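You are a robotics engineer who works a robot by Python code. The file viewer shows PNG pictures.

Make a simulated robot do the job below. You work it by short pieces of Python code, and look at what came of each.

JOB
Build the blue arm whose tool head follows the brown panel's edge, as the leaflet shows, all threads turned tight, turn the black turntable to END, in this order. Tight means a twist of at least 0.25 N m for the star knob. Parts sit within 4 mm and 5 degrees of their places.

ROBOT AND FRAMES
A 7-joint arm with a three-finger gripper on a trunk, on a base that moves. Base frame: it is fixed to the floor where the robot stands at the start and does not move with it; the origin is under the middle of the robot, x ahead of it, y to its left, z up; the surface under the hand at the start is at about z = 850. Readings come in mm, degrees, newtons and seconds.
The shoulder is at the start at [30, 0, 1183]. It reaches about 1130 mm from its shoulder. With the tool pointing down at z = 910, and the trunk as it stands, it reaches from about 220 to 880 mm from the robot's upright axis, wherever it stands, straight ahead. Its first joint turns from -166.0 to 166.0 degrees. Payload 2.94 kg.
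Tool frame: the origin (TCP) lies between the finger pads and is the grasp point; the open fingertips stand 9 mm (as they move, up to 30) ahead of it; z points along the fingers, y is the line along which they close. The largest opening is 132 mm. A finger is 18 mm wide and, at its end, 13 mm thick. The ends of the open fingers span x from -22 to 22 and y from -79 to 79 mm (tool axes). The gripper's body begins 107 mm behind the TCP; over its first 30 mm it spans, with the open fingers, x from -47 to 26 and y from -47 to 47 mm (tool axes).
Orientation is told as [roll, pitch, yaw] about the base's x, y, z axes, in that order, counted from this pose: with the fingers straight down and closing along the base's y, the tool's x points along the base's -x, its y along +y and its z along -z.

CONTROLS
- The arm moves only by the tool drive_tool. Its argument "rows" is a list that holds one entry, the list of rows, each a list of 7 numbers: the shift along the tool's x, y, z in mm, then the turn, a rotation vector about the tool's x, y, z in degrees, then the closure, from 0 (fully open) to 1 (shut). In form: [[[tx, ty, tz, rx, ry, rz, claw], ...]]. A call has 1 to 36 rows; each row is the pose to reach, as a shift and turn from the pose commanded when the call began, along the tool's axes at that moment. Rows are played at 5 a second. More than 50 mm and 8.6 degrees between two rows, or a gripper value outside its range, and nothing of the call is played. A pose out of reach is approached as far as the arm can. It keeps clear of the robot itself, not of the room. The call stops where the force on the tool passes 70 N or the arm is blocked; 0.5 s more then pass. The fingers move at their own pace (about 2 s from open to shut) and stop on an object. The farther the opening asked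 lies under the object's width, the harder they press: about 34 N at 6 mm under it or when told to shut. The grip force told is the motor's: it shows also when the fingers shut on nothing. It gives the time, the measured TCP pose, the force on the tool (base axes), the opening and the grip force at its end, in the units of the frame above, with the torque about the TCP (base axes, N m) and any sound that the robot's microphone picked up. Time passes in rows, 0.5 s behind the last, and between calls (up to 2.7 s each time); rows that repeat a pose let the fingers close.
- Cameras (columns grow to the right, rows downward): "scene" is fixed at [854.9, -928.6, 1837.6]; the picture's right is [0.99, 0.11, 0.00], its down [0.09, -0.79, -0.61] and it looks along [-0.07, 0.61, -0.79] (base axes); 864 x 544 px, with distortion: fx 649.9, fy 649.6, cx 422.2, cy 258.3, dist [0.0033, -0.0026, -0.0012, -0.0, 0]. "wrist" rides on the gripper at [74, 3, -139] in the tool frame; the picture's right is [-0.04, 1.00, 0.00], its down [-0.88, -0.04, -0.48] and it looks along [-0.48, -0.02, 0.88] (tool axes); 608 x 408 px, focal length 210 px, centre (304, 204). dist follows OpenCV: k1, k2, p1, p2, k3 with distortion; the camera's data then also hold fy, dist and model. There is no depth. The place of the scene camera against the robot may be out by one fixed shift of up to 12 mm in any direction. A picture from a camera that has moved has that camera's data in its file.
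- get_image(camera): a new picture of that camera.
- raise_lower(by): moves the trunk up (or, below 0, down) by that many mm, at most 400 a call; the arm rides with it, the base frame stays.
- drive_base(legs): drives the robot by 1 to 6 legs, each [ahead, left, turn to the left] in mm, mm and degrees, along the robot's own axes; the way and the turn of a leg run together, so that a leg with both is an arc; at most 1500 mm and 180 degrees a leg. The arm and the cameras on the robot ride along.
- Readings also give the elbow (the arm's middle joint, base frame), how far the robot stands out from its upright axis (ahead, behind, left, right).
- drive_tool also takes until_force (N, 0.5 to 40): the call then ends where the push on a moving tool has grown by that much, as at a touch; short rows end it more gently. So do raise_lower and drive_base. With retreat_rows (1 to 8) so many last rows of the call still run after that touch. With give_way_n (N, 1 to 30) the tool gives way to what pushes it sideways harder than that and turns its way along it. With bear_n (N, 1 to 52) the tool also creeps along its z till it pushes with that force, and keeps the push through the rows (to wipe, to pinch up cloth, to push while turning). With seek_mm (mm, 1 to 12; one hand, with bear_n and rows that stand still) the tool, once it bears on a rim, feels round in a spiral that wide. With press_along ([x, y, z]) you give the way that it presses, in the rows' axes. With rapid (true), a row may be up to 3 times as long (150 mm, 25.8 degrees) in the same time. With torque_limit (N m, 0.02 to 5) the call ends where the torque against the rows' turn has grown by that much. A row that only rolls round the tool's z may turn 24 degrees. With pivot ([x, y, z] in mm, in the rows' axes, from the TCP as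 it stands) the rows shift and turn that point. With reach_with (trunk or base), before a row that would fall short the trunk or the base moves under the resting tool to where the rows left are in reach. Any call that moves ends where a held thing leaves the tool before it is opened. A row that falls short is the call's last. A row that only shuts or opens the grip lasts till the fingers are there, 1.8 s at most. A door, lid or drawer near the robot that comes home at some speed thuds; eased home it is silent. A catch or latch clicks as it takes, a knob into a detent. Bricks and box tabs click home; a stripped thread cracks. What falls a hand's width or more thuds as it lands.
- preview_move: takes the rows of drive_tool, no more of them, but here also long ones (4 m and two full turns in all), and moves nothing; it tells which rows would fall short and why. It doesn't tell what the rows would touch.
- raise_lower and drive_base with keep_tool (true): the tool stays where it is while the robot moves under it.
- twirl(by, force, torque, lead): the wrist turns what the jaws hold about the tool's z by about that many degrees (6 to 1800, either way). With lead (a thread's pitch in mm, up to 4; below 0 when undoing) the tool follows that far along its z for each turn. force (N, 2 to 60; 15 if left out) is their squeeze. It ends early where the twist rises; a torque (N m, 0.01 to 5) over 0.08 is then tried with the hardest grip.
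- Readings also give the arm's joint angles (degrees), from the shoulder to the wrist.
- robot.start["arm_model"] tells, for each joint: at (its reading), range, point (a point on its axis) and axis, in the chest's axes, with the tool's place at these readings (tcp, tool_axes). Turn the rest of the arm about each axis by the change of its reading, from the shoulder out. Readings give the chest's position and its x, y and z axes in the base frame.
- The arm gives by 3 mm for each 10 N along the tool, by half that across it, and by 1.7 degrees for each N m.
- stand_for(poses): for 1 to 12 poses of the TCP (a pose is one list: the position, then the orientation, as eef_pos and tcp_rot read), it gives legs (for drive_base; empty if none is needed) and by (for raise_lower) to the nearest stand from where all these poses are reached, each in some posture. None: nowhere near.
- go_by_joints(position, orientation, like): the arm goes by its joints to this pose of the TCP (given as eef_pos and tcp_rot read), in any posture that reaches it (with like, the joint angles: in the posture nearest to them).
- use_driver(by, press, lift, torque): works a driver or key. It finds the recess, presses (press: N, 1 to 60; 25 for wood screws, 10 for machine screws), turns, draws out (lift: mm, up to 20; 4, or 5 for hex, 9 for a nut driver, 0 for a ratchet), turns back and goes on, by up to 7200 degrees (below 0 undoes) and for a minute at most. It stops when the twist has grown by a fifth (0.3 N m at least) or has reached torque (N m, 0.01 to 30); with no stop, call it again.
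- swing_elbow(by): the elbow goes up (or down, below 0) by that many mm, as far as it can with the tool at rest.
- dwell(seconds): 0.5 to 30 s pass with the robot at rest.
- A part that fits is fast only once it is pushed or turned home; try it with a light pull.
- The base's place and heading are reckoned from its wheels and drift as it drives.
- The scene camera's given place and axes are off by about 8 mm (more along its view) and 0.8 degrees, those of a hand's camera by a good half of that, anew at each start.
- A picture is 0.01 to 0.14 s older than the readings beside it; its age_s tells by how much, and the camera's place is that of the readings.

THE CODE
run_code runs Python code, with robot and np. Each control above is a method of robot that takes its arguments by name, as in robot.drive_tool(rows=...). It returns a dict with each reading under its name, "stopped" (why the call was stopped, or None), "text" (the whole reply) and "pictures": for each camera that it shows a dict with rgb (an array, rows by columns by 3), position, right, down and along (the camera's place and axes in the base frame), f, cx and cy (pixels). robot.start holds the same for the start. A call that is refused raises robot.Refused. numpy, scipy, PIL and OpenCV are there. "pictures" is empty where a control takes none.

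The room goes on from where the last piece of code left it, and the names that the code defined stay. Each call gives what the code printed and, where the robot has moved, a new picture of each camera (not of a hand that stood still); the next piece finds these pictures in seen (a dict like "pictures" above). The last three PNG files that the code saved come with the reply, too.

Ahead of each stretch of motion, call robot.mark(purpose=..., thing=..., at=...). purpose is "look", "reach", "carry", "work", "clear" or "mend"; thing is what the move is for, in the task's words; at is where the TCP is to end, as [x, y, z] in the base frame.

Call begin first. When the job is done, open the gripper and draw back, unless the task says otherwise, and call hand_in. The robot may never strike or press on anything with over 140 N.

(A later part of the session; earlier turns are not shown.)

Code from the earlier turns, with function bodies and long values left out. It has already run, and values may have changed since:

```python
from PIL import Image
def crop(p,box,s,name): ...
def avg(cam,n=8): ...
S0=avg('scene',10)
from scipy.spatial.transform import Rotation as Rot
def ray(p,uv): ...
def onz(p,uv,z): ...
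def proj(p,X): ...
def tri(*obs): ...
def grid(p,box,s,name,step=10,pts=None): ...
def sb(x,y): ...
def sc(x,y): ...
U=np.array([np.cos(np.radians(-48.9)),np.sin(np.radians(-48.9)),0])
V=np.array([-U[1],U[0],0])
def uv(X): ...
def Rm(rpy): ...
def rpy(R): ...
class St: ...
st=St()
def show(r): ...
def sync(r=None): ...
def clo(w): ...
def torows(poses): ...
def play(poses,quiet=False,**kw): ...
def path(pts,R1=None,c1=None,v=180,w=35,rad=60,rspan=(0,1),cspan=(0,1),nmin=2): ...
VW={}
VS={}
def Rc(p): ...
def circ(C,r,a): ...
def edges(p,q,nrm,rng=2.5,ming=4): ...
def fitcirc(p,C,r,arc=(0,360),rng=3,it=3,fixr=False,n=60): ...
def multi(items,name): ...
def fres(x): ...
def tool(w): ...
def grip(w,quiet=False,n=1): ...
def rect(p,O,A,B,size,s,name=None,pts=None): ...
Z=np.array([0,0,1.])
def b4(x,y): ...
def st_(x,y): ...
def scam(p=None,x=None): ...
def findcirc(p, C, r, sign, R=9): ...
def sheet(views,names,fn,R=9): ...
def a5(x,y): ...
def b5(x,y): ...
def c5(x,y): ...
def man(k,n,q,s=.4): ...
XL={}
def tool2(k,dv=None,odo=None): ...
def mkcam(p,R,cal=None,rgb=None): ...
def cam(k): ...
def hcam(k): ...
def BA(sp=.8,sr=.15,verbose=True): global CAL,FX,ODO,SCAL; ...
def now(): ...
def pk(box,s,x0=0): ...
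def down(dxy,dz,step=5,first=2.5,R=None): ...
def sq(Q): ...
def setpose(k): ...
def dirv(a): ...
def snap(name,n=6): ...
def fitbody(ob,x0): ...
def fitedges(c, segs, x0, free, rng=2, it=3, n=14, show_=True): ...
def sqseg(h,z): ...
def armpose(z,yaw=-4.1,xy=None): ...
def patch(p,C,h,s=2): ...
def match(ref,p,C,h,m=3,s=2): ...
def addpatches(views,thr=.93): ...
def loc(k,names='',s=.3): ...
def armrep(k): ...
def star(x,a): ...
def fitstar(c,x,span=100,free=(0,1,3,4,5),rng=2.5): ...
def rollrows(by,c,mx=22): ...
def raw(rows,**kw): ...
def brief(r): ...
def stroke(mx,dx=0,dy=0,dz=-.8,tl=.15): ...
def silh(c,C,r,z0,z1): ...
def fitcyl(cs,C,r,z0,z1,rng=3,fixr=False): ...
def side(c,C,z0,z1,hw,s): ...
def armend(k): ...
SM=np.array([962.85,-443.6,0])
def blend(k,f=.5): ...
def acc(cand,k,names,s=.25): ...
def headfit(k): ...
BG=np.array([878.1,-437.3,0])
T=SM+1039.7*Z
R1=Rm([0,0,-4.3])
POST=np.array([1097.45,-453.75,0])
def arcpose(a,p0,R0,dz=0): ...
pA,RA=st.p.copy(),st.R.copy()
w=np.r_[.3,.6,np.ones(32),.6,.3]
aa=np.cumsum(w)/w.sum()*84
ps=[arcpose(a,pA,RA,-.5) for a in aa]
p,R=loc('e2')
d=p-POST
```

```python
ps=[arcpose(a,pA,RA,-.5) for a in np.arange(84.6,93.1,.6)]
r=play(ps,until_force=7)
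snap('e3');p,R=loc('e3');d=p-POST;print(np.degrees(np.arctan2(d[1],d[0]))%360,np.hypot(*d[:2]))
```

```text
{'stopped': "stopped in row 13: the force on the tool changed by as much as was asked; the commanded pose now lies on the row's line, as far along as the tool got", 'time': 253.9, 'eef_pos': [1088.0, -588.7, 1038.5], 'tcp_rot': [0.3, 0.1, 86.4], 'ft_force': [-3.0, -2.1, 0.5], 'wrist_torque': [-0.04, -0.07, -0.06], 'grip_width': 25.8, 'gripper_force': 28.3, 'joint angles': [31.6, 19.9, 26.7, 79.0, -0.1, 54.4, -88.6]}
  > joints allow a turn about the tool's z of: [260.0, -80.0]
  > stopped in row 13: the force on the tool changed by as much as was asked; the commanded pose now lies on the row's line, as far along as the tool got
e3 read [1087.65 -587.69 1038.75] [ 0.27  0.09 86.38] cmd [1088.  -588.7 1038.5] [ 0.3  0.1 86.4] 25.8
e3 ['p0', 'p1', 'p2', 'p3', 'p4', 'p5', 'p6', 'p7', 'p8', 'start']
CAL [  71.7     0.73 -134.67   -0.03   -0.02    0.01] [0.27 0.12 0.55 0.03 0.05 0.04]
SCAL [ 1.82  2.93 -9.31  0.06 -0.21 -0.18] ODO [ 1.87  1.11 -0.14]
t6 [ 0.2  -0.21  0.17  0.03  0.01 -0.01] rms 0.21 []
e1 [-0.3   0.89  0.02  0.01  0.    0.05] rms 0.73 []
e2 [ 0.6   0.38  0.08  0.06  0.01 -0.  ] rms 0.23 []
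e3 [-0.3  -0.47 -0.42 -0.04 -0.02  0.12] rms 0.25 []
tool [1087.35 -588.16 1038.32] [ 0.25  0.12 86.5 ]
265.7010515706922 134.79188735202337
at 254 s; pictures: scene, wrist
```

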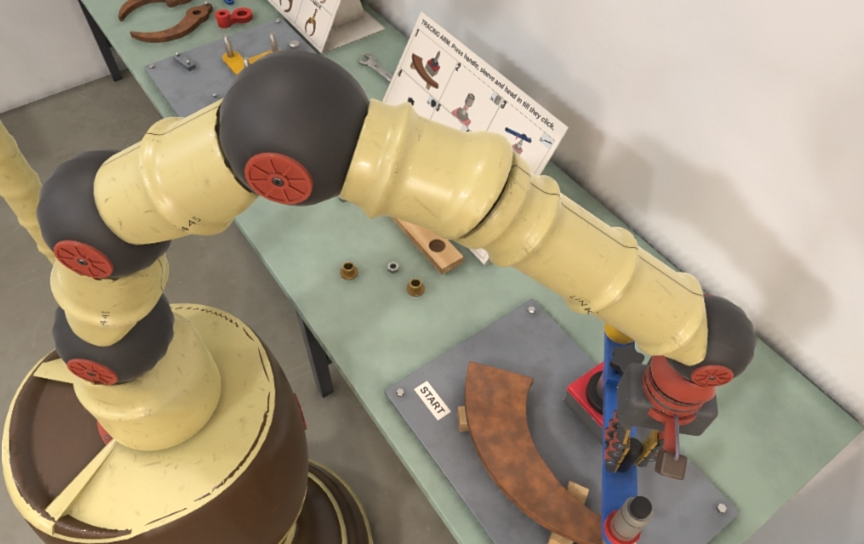

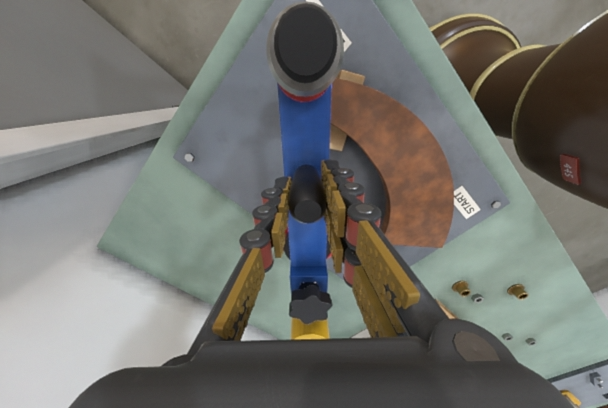

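```python
robot.mark(purpose='clear',thing='handle',at=[920,-470,1195])
play([(st.p,st.R,clo(56))],quiet=True)
play(path([np.r_[st.p[:2],1185],[920,-470,1195]],Rm([0,0,70]),clo(100),v=170,rad=55,rspan=(.35,1),cspan=(.3,1)))
snap('f1');p,R=loc('f1')
grid(VS['f1'],(440,280,760,544),4.5,'a.png',20)
grid(VW['f1'],(20,30,400,340),3.6,'b.png',20)
Image.fromarray(np.vstack([S0['rgb'][:330,100:620],VS['f1']['rgb'][:330,100:620]])).resize((1040,1320),Image.LANCZOS).save('c.png')
```

```text
{'stopped': None, 'time': 258.7, 'eef_pos': [918.6, -472.2, 1194.2], 'tcp_rot': [-0.2, -0.2, 70.6], 'ft_force': [-0.5, -0.3, -0.1], 'wrist_torque': [0.02, -0.01, 0.04], 'grip_width': 99.2, 'gripper_force': 0.0, 'joint angles': [18.1, -7.6, 24.6, 98.9, 0.2, 63.7, -59.3]}
  > joints allow a turn about the tool's z of: [230.0, -110.0]
f1 read [ 918.21 -471.56 1193.28] [-0.17 -0.19 70.55] cmd [ 920. -470. 1195.] [ 0.  0. 70.] 99.2
f1 ['p0', 'p1', 'p2', 'p3', 'p4', 'p5', 'p6', 'p7', 'p8', 'start']
CAL [  71.73    0.72 -134.67   -0.03   -0.03    0.01] [0.27 0.12 0.55 0.03 0.05 0.04]
SCAL [ 1.73  2.87 -9.23  0.06 -0.21 -0.18] ODO [ 1.85  1.13 -0.14]
e1 [-0.31  0.88  0.03  0.01  0.    0.05] rms 0.74 []
e2 [ 0.61  0.33  0.09  0.06  0.01 -0.  ] rms 0.22 []
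e3 [-0.29 -0.51 -0.41 -0.04 -0.02  0.12] rms 0.25 []
f1 [ 0.17  0.42 -0.38  0.1  -0.01 -0.01] rms 0.30 []
tool [ 918.38 -471.15 1192.9 ] [-0.15 -0.3  70.54]
at 259 s; pictures: scene, wrist, a.png, b.png, c.png
```

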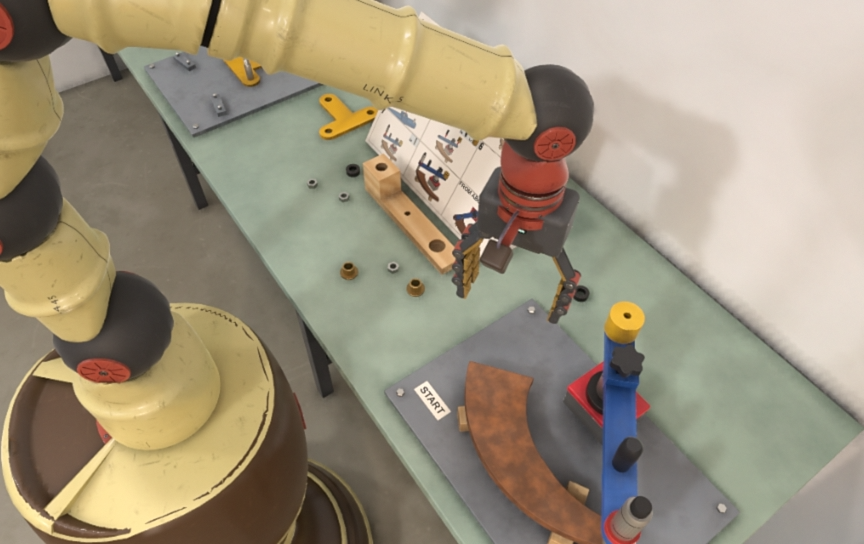

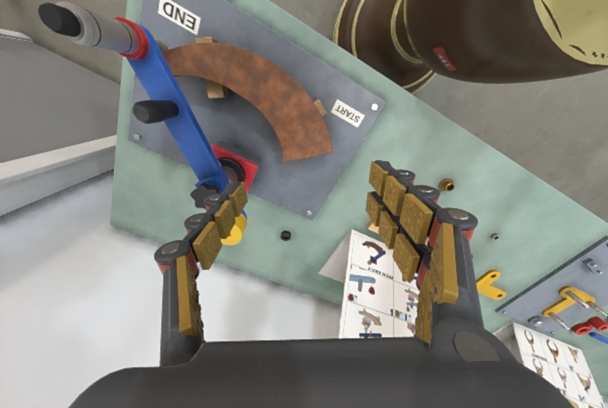

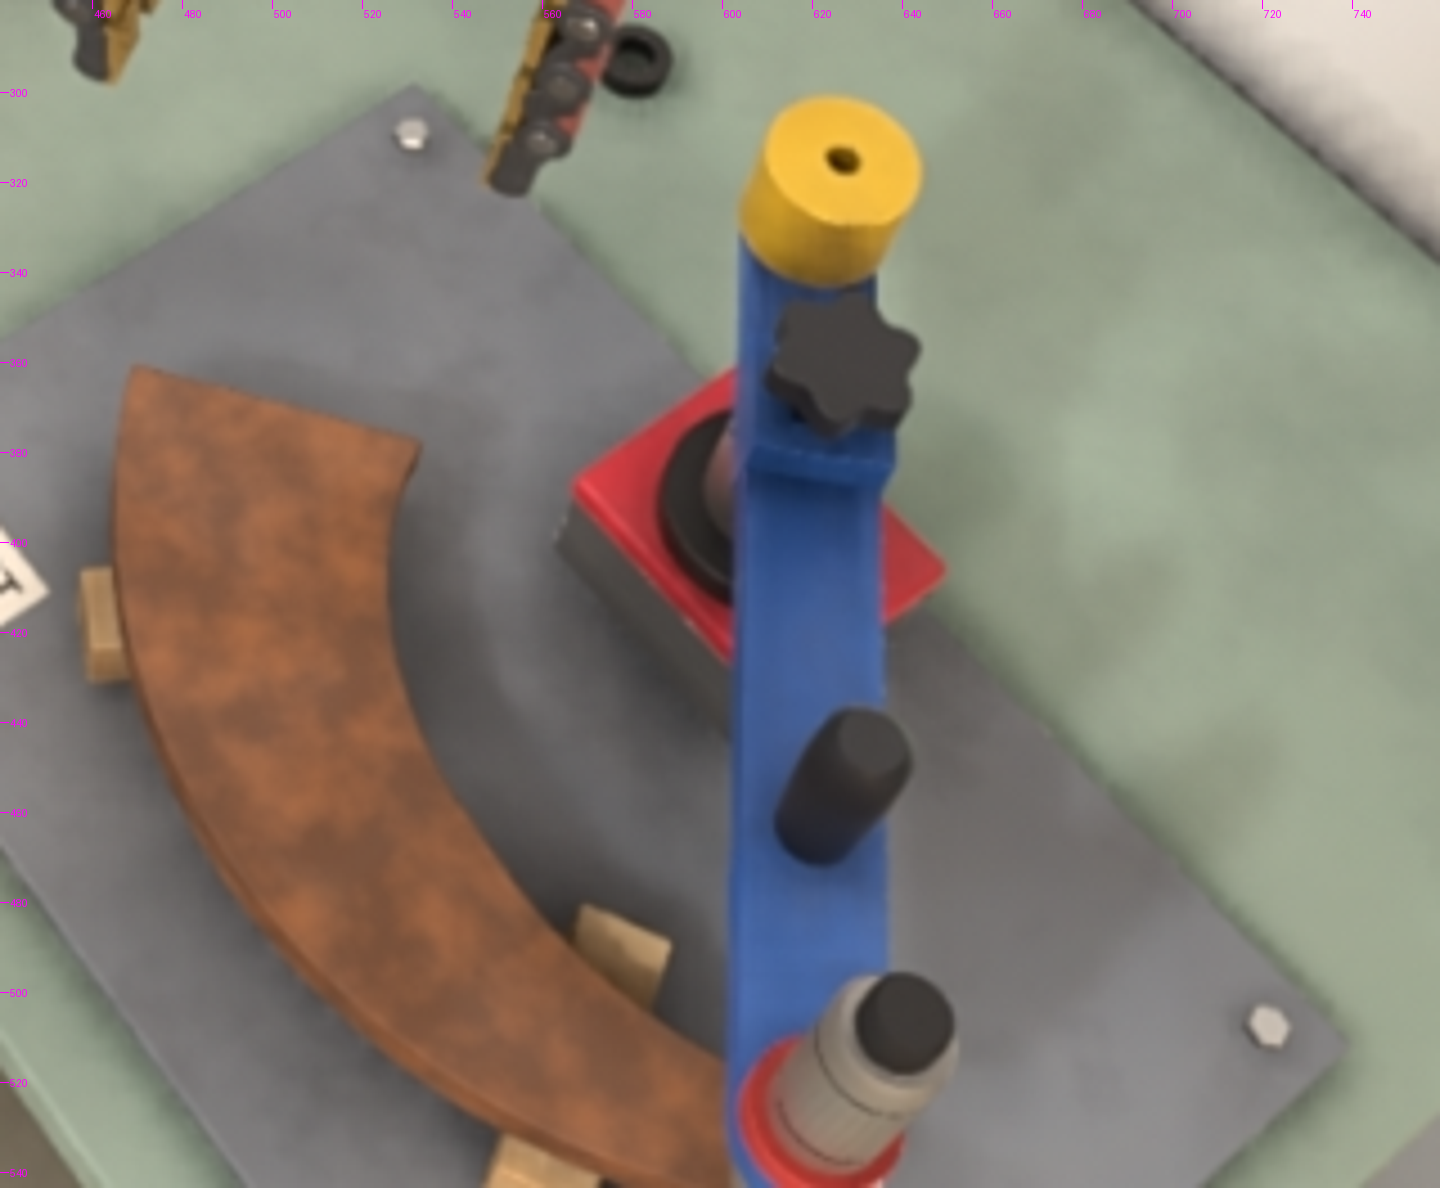

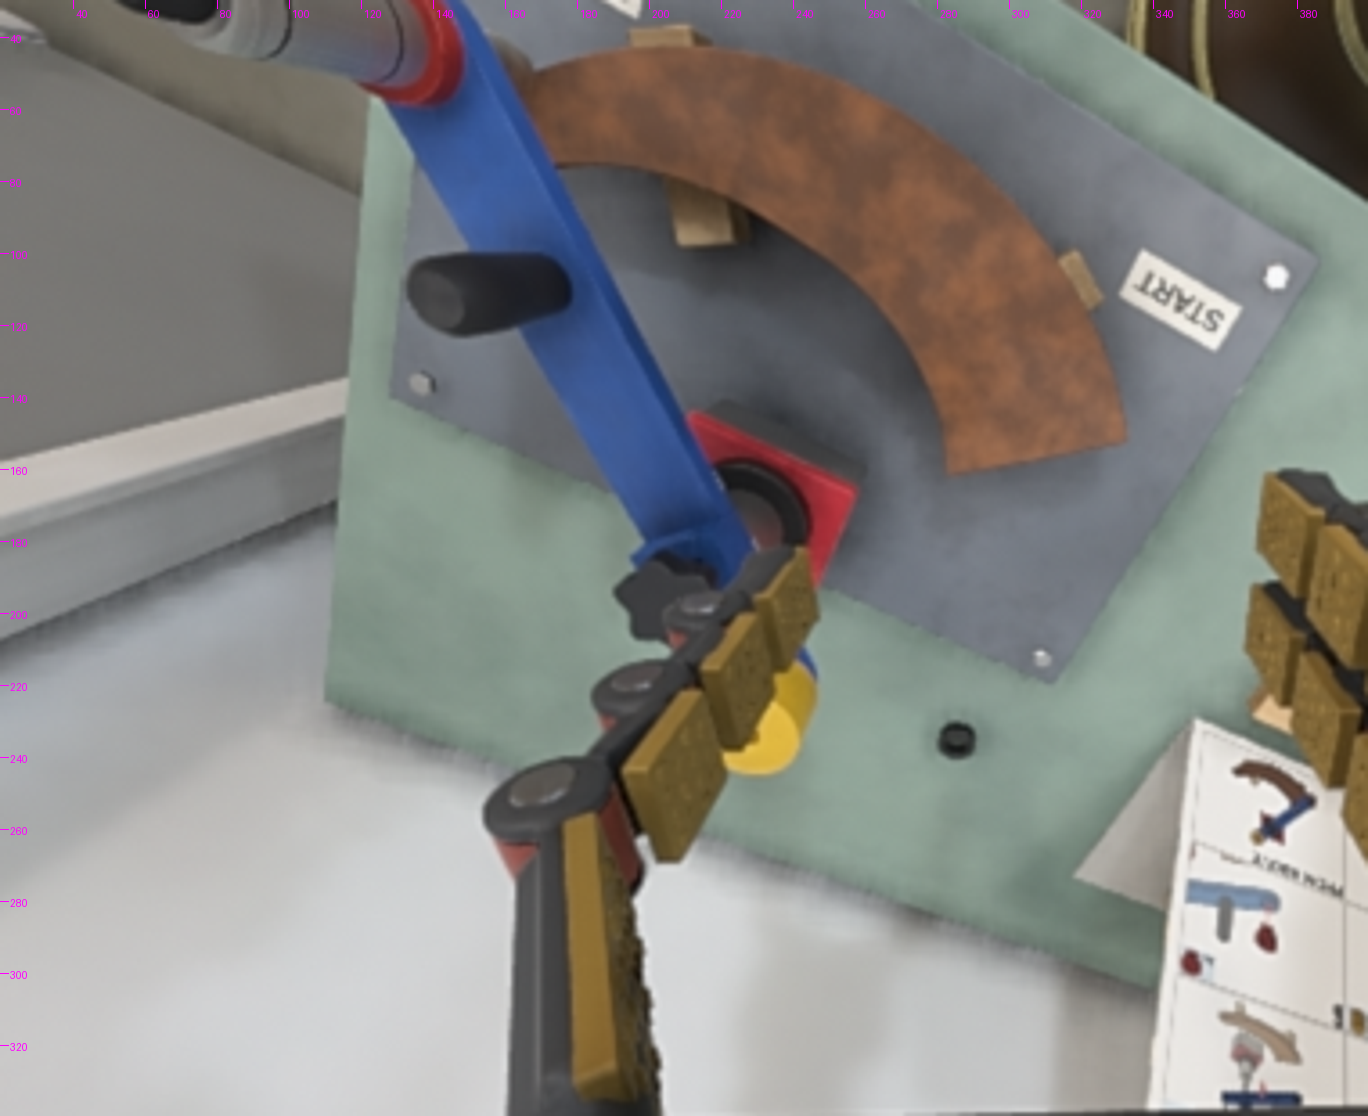

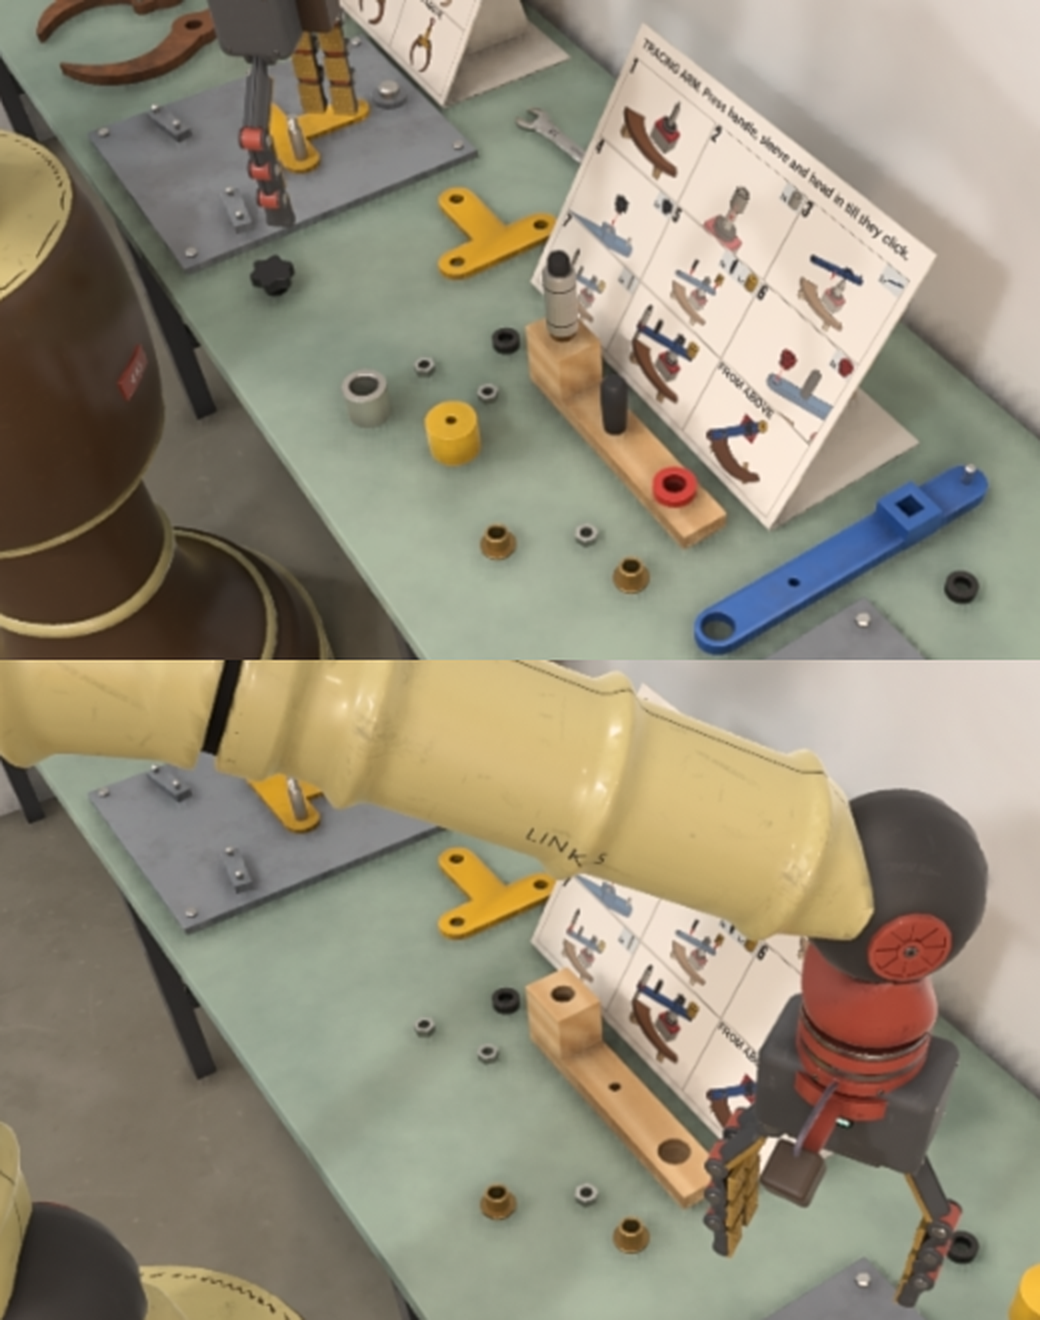

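```python
s=scam('f1')
h=fitcyl([s,cam('f1')],POST-135*dirv(85.7),12.7,1000,1033,rng=2.5);d=h[:2]-POST[:2];print('handle',np.degrees(np.arctan2(d[1],d[0]))%360-175.7,np.hypot(*d))
w=fitcirc(s,POST+75*dirv(85.7)+1027*Z,5.3,rng=1.5)[0];d=w-POST;print('weight',np.degrees(np.arctan2(d[1],d[0])),np.hypot(*d[:2]))
a=fitstar(scam('e1'),[*POST[:2],1030.7,45,20.8,2.4],span=90,free=(0,1,3));b=fitstar(s,[*POST[:2],1030.7,135,20.8,2.4],span=90,free=(0,1,3));print('knob turned with the arm by',b[3]-a[3])
```

```text
cyl [1086.93 -588.64   12.96] res 0.25 [16, 16, 16, 16]
handle 89.8405513732821 135.29867654240826
weight 85.40351618404867 74.08978648015236
[1097.36 -454.11 1030.7    45.24   20.8     2.4 ] 0.2
[1097.54 -454.4  1030.7   135.39   20.8     2.4 ] 0.21
knob turned with the arm by 90.1445794271599
at 259 s; pictures: none, as the robot has not moved
```

Request:
hand_in()

```text
Handed in.
```

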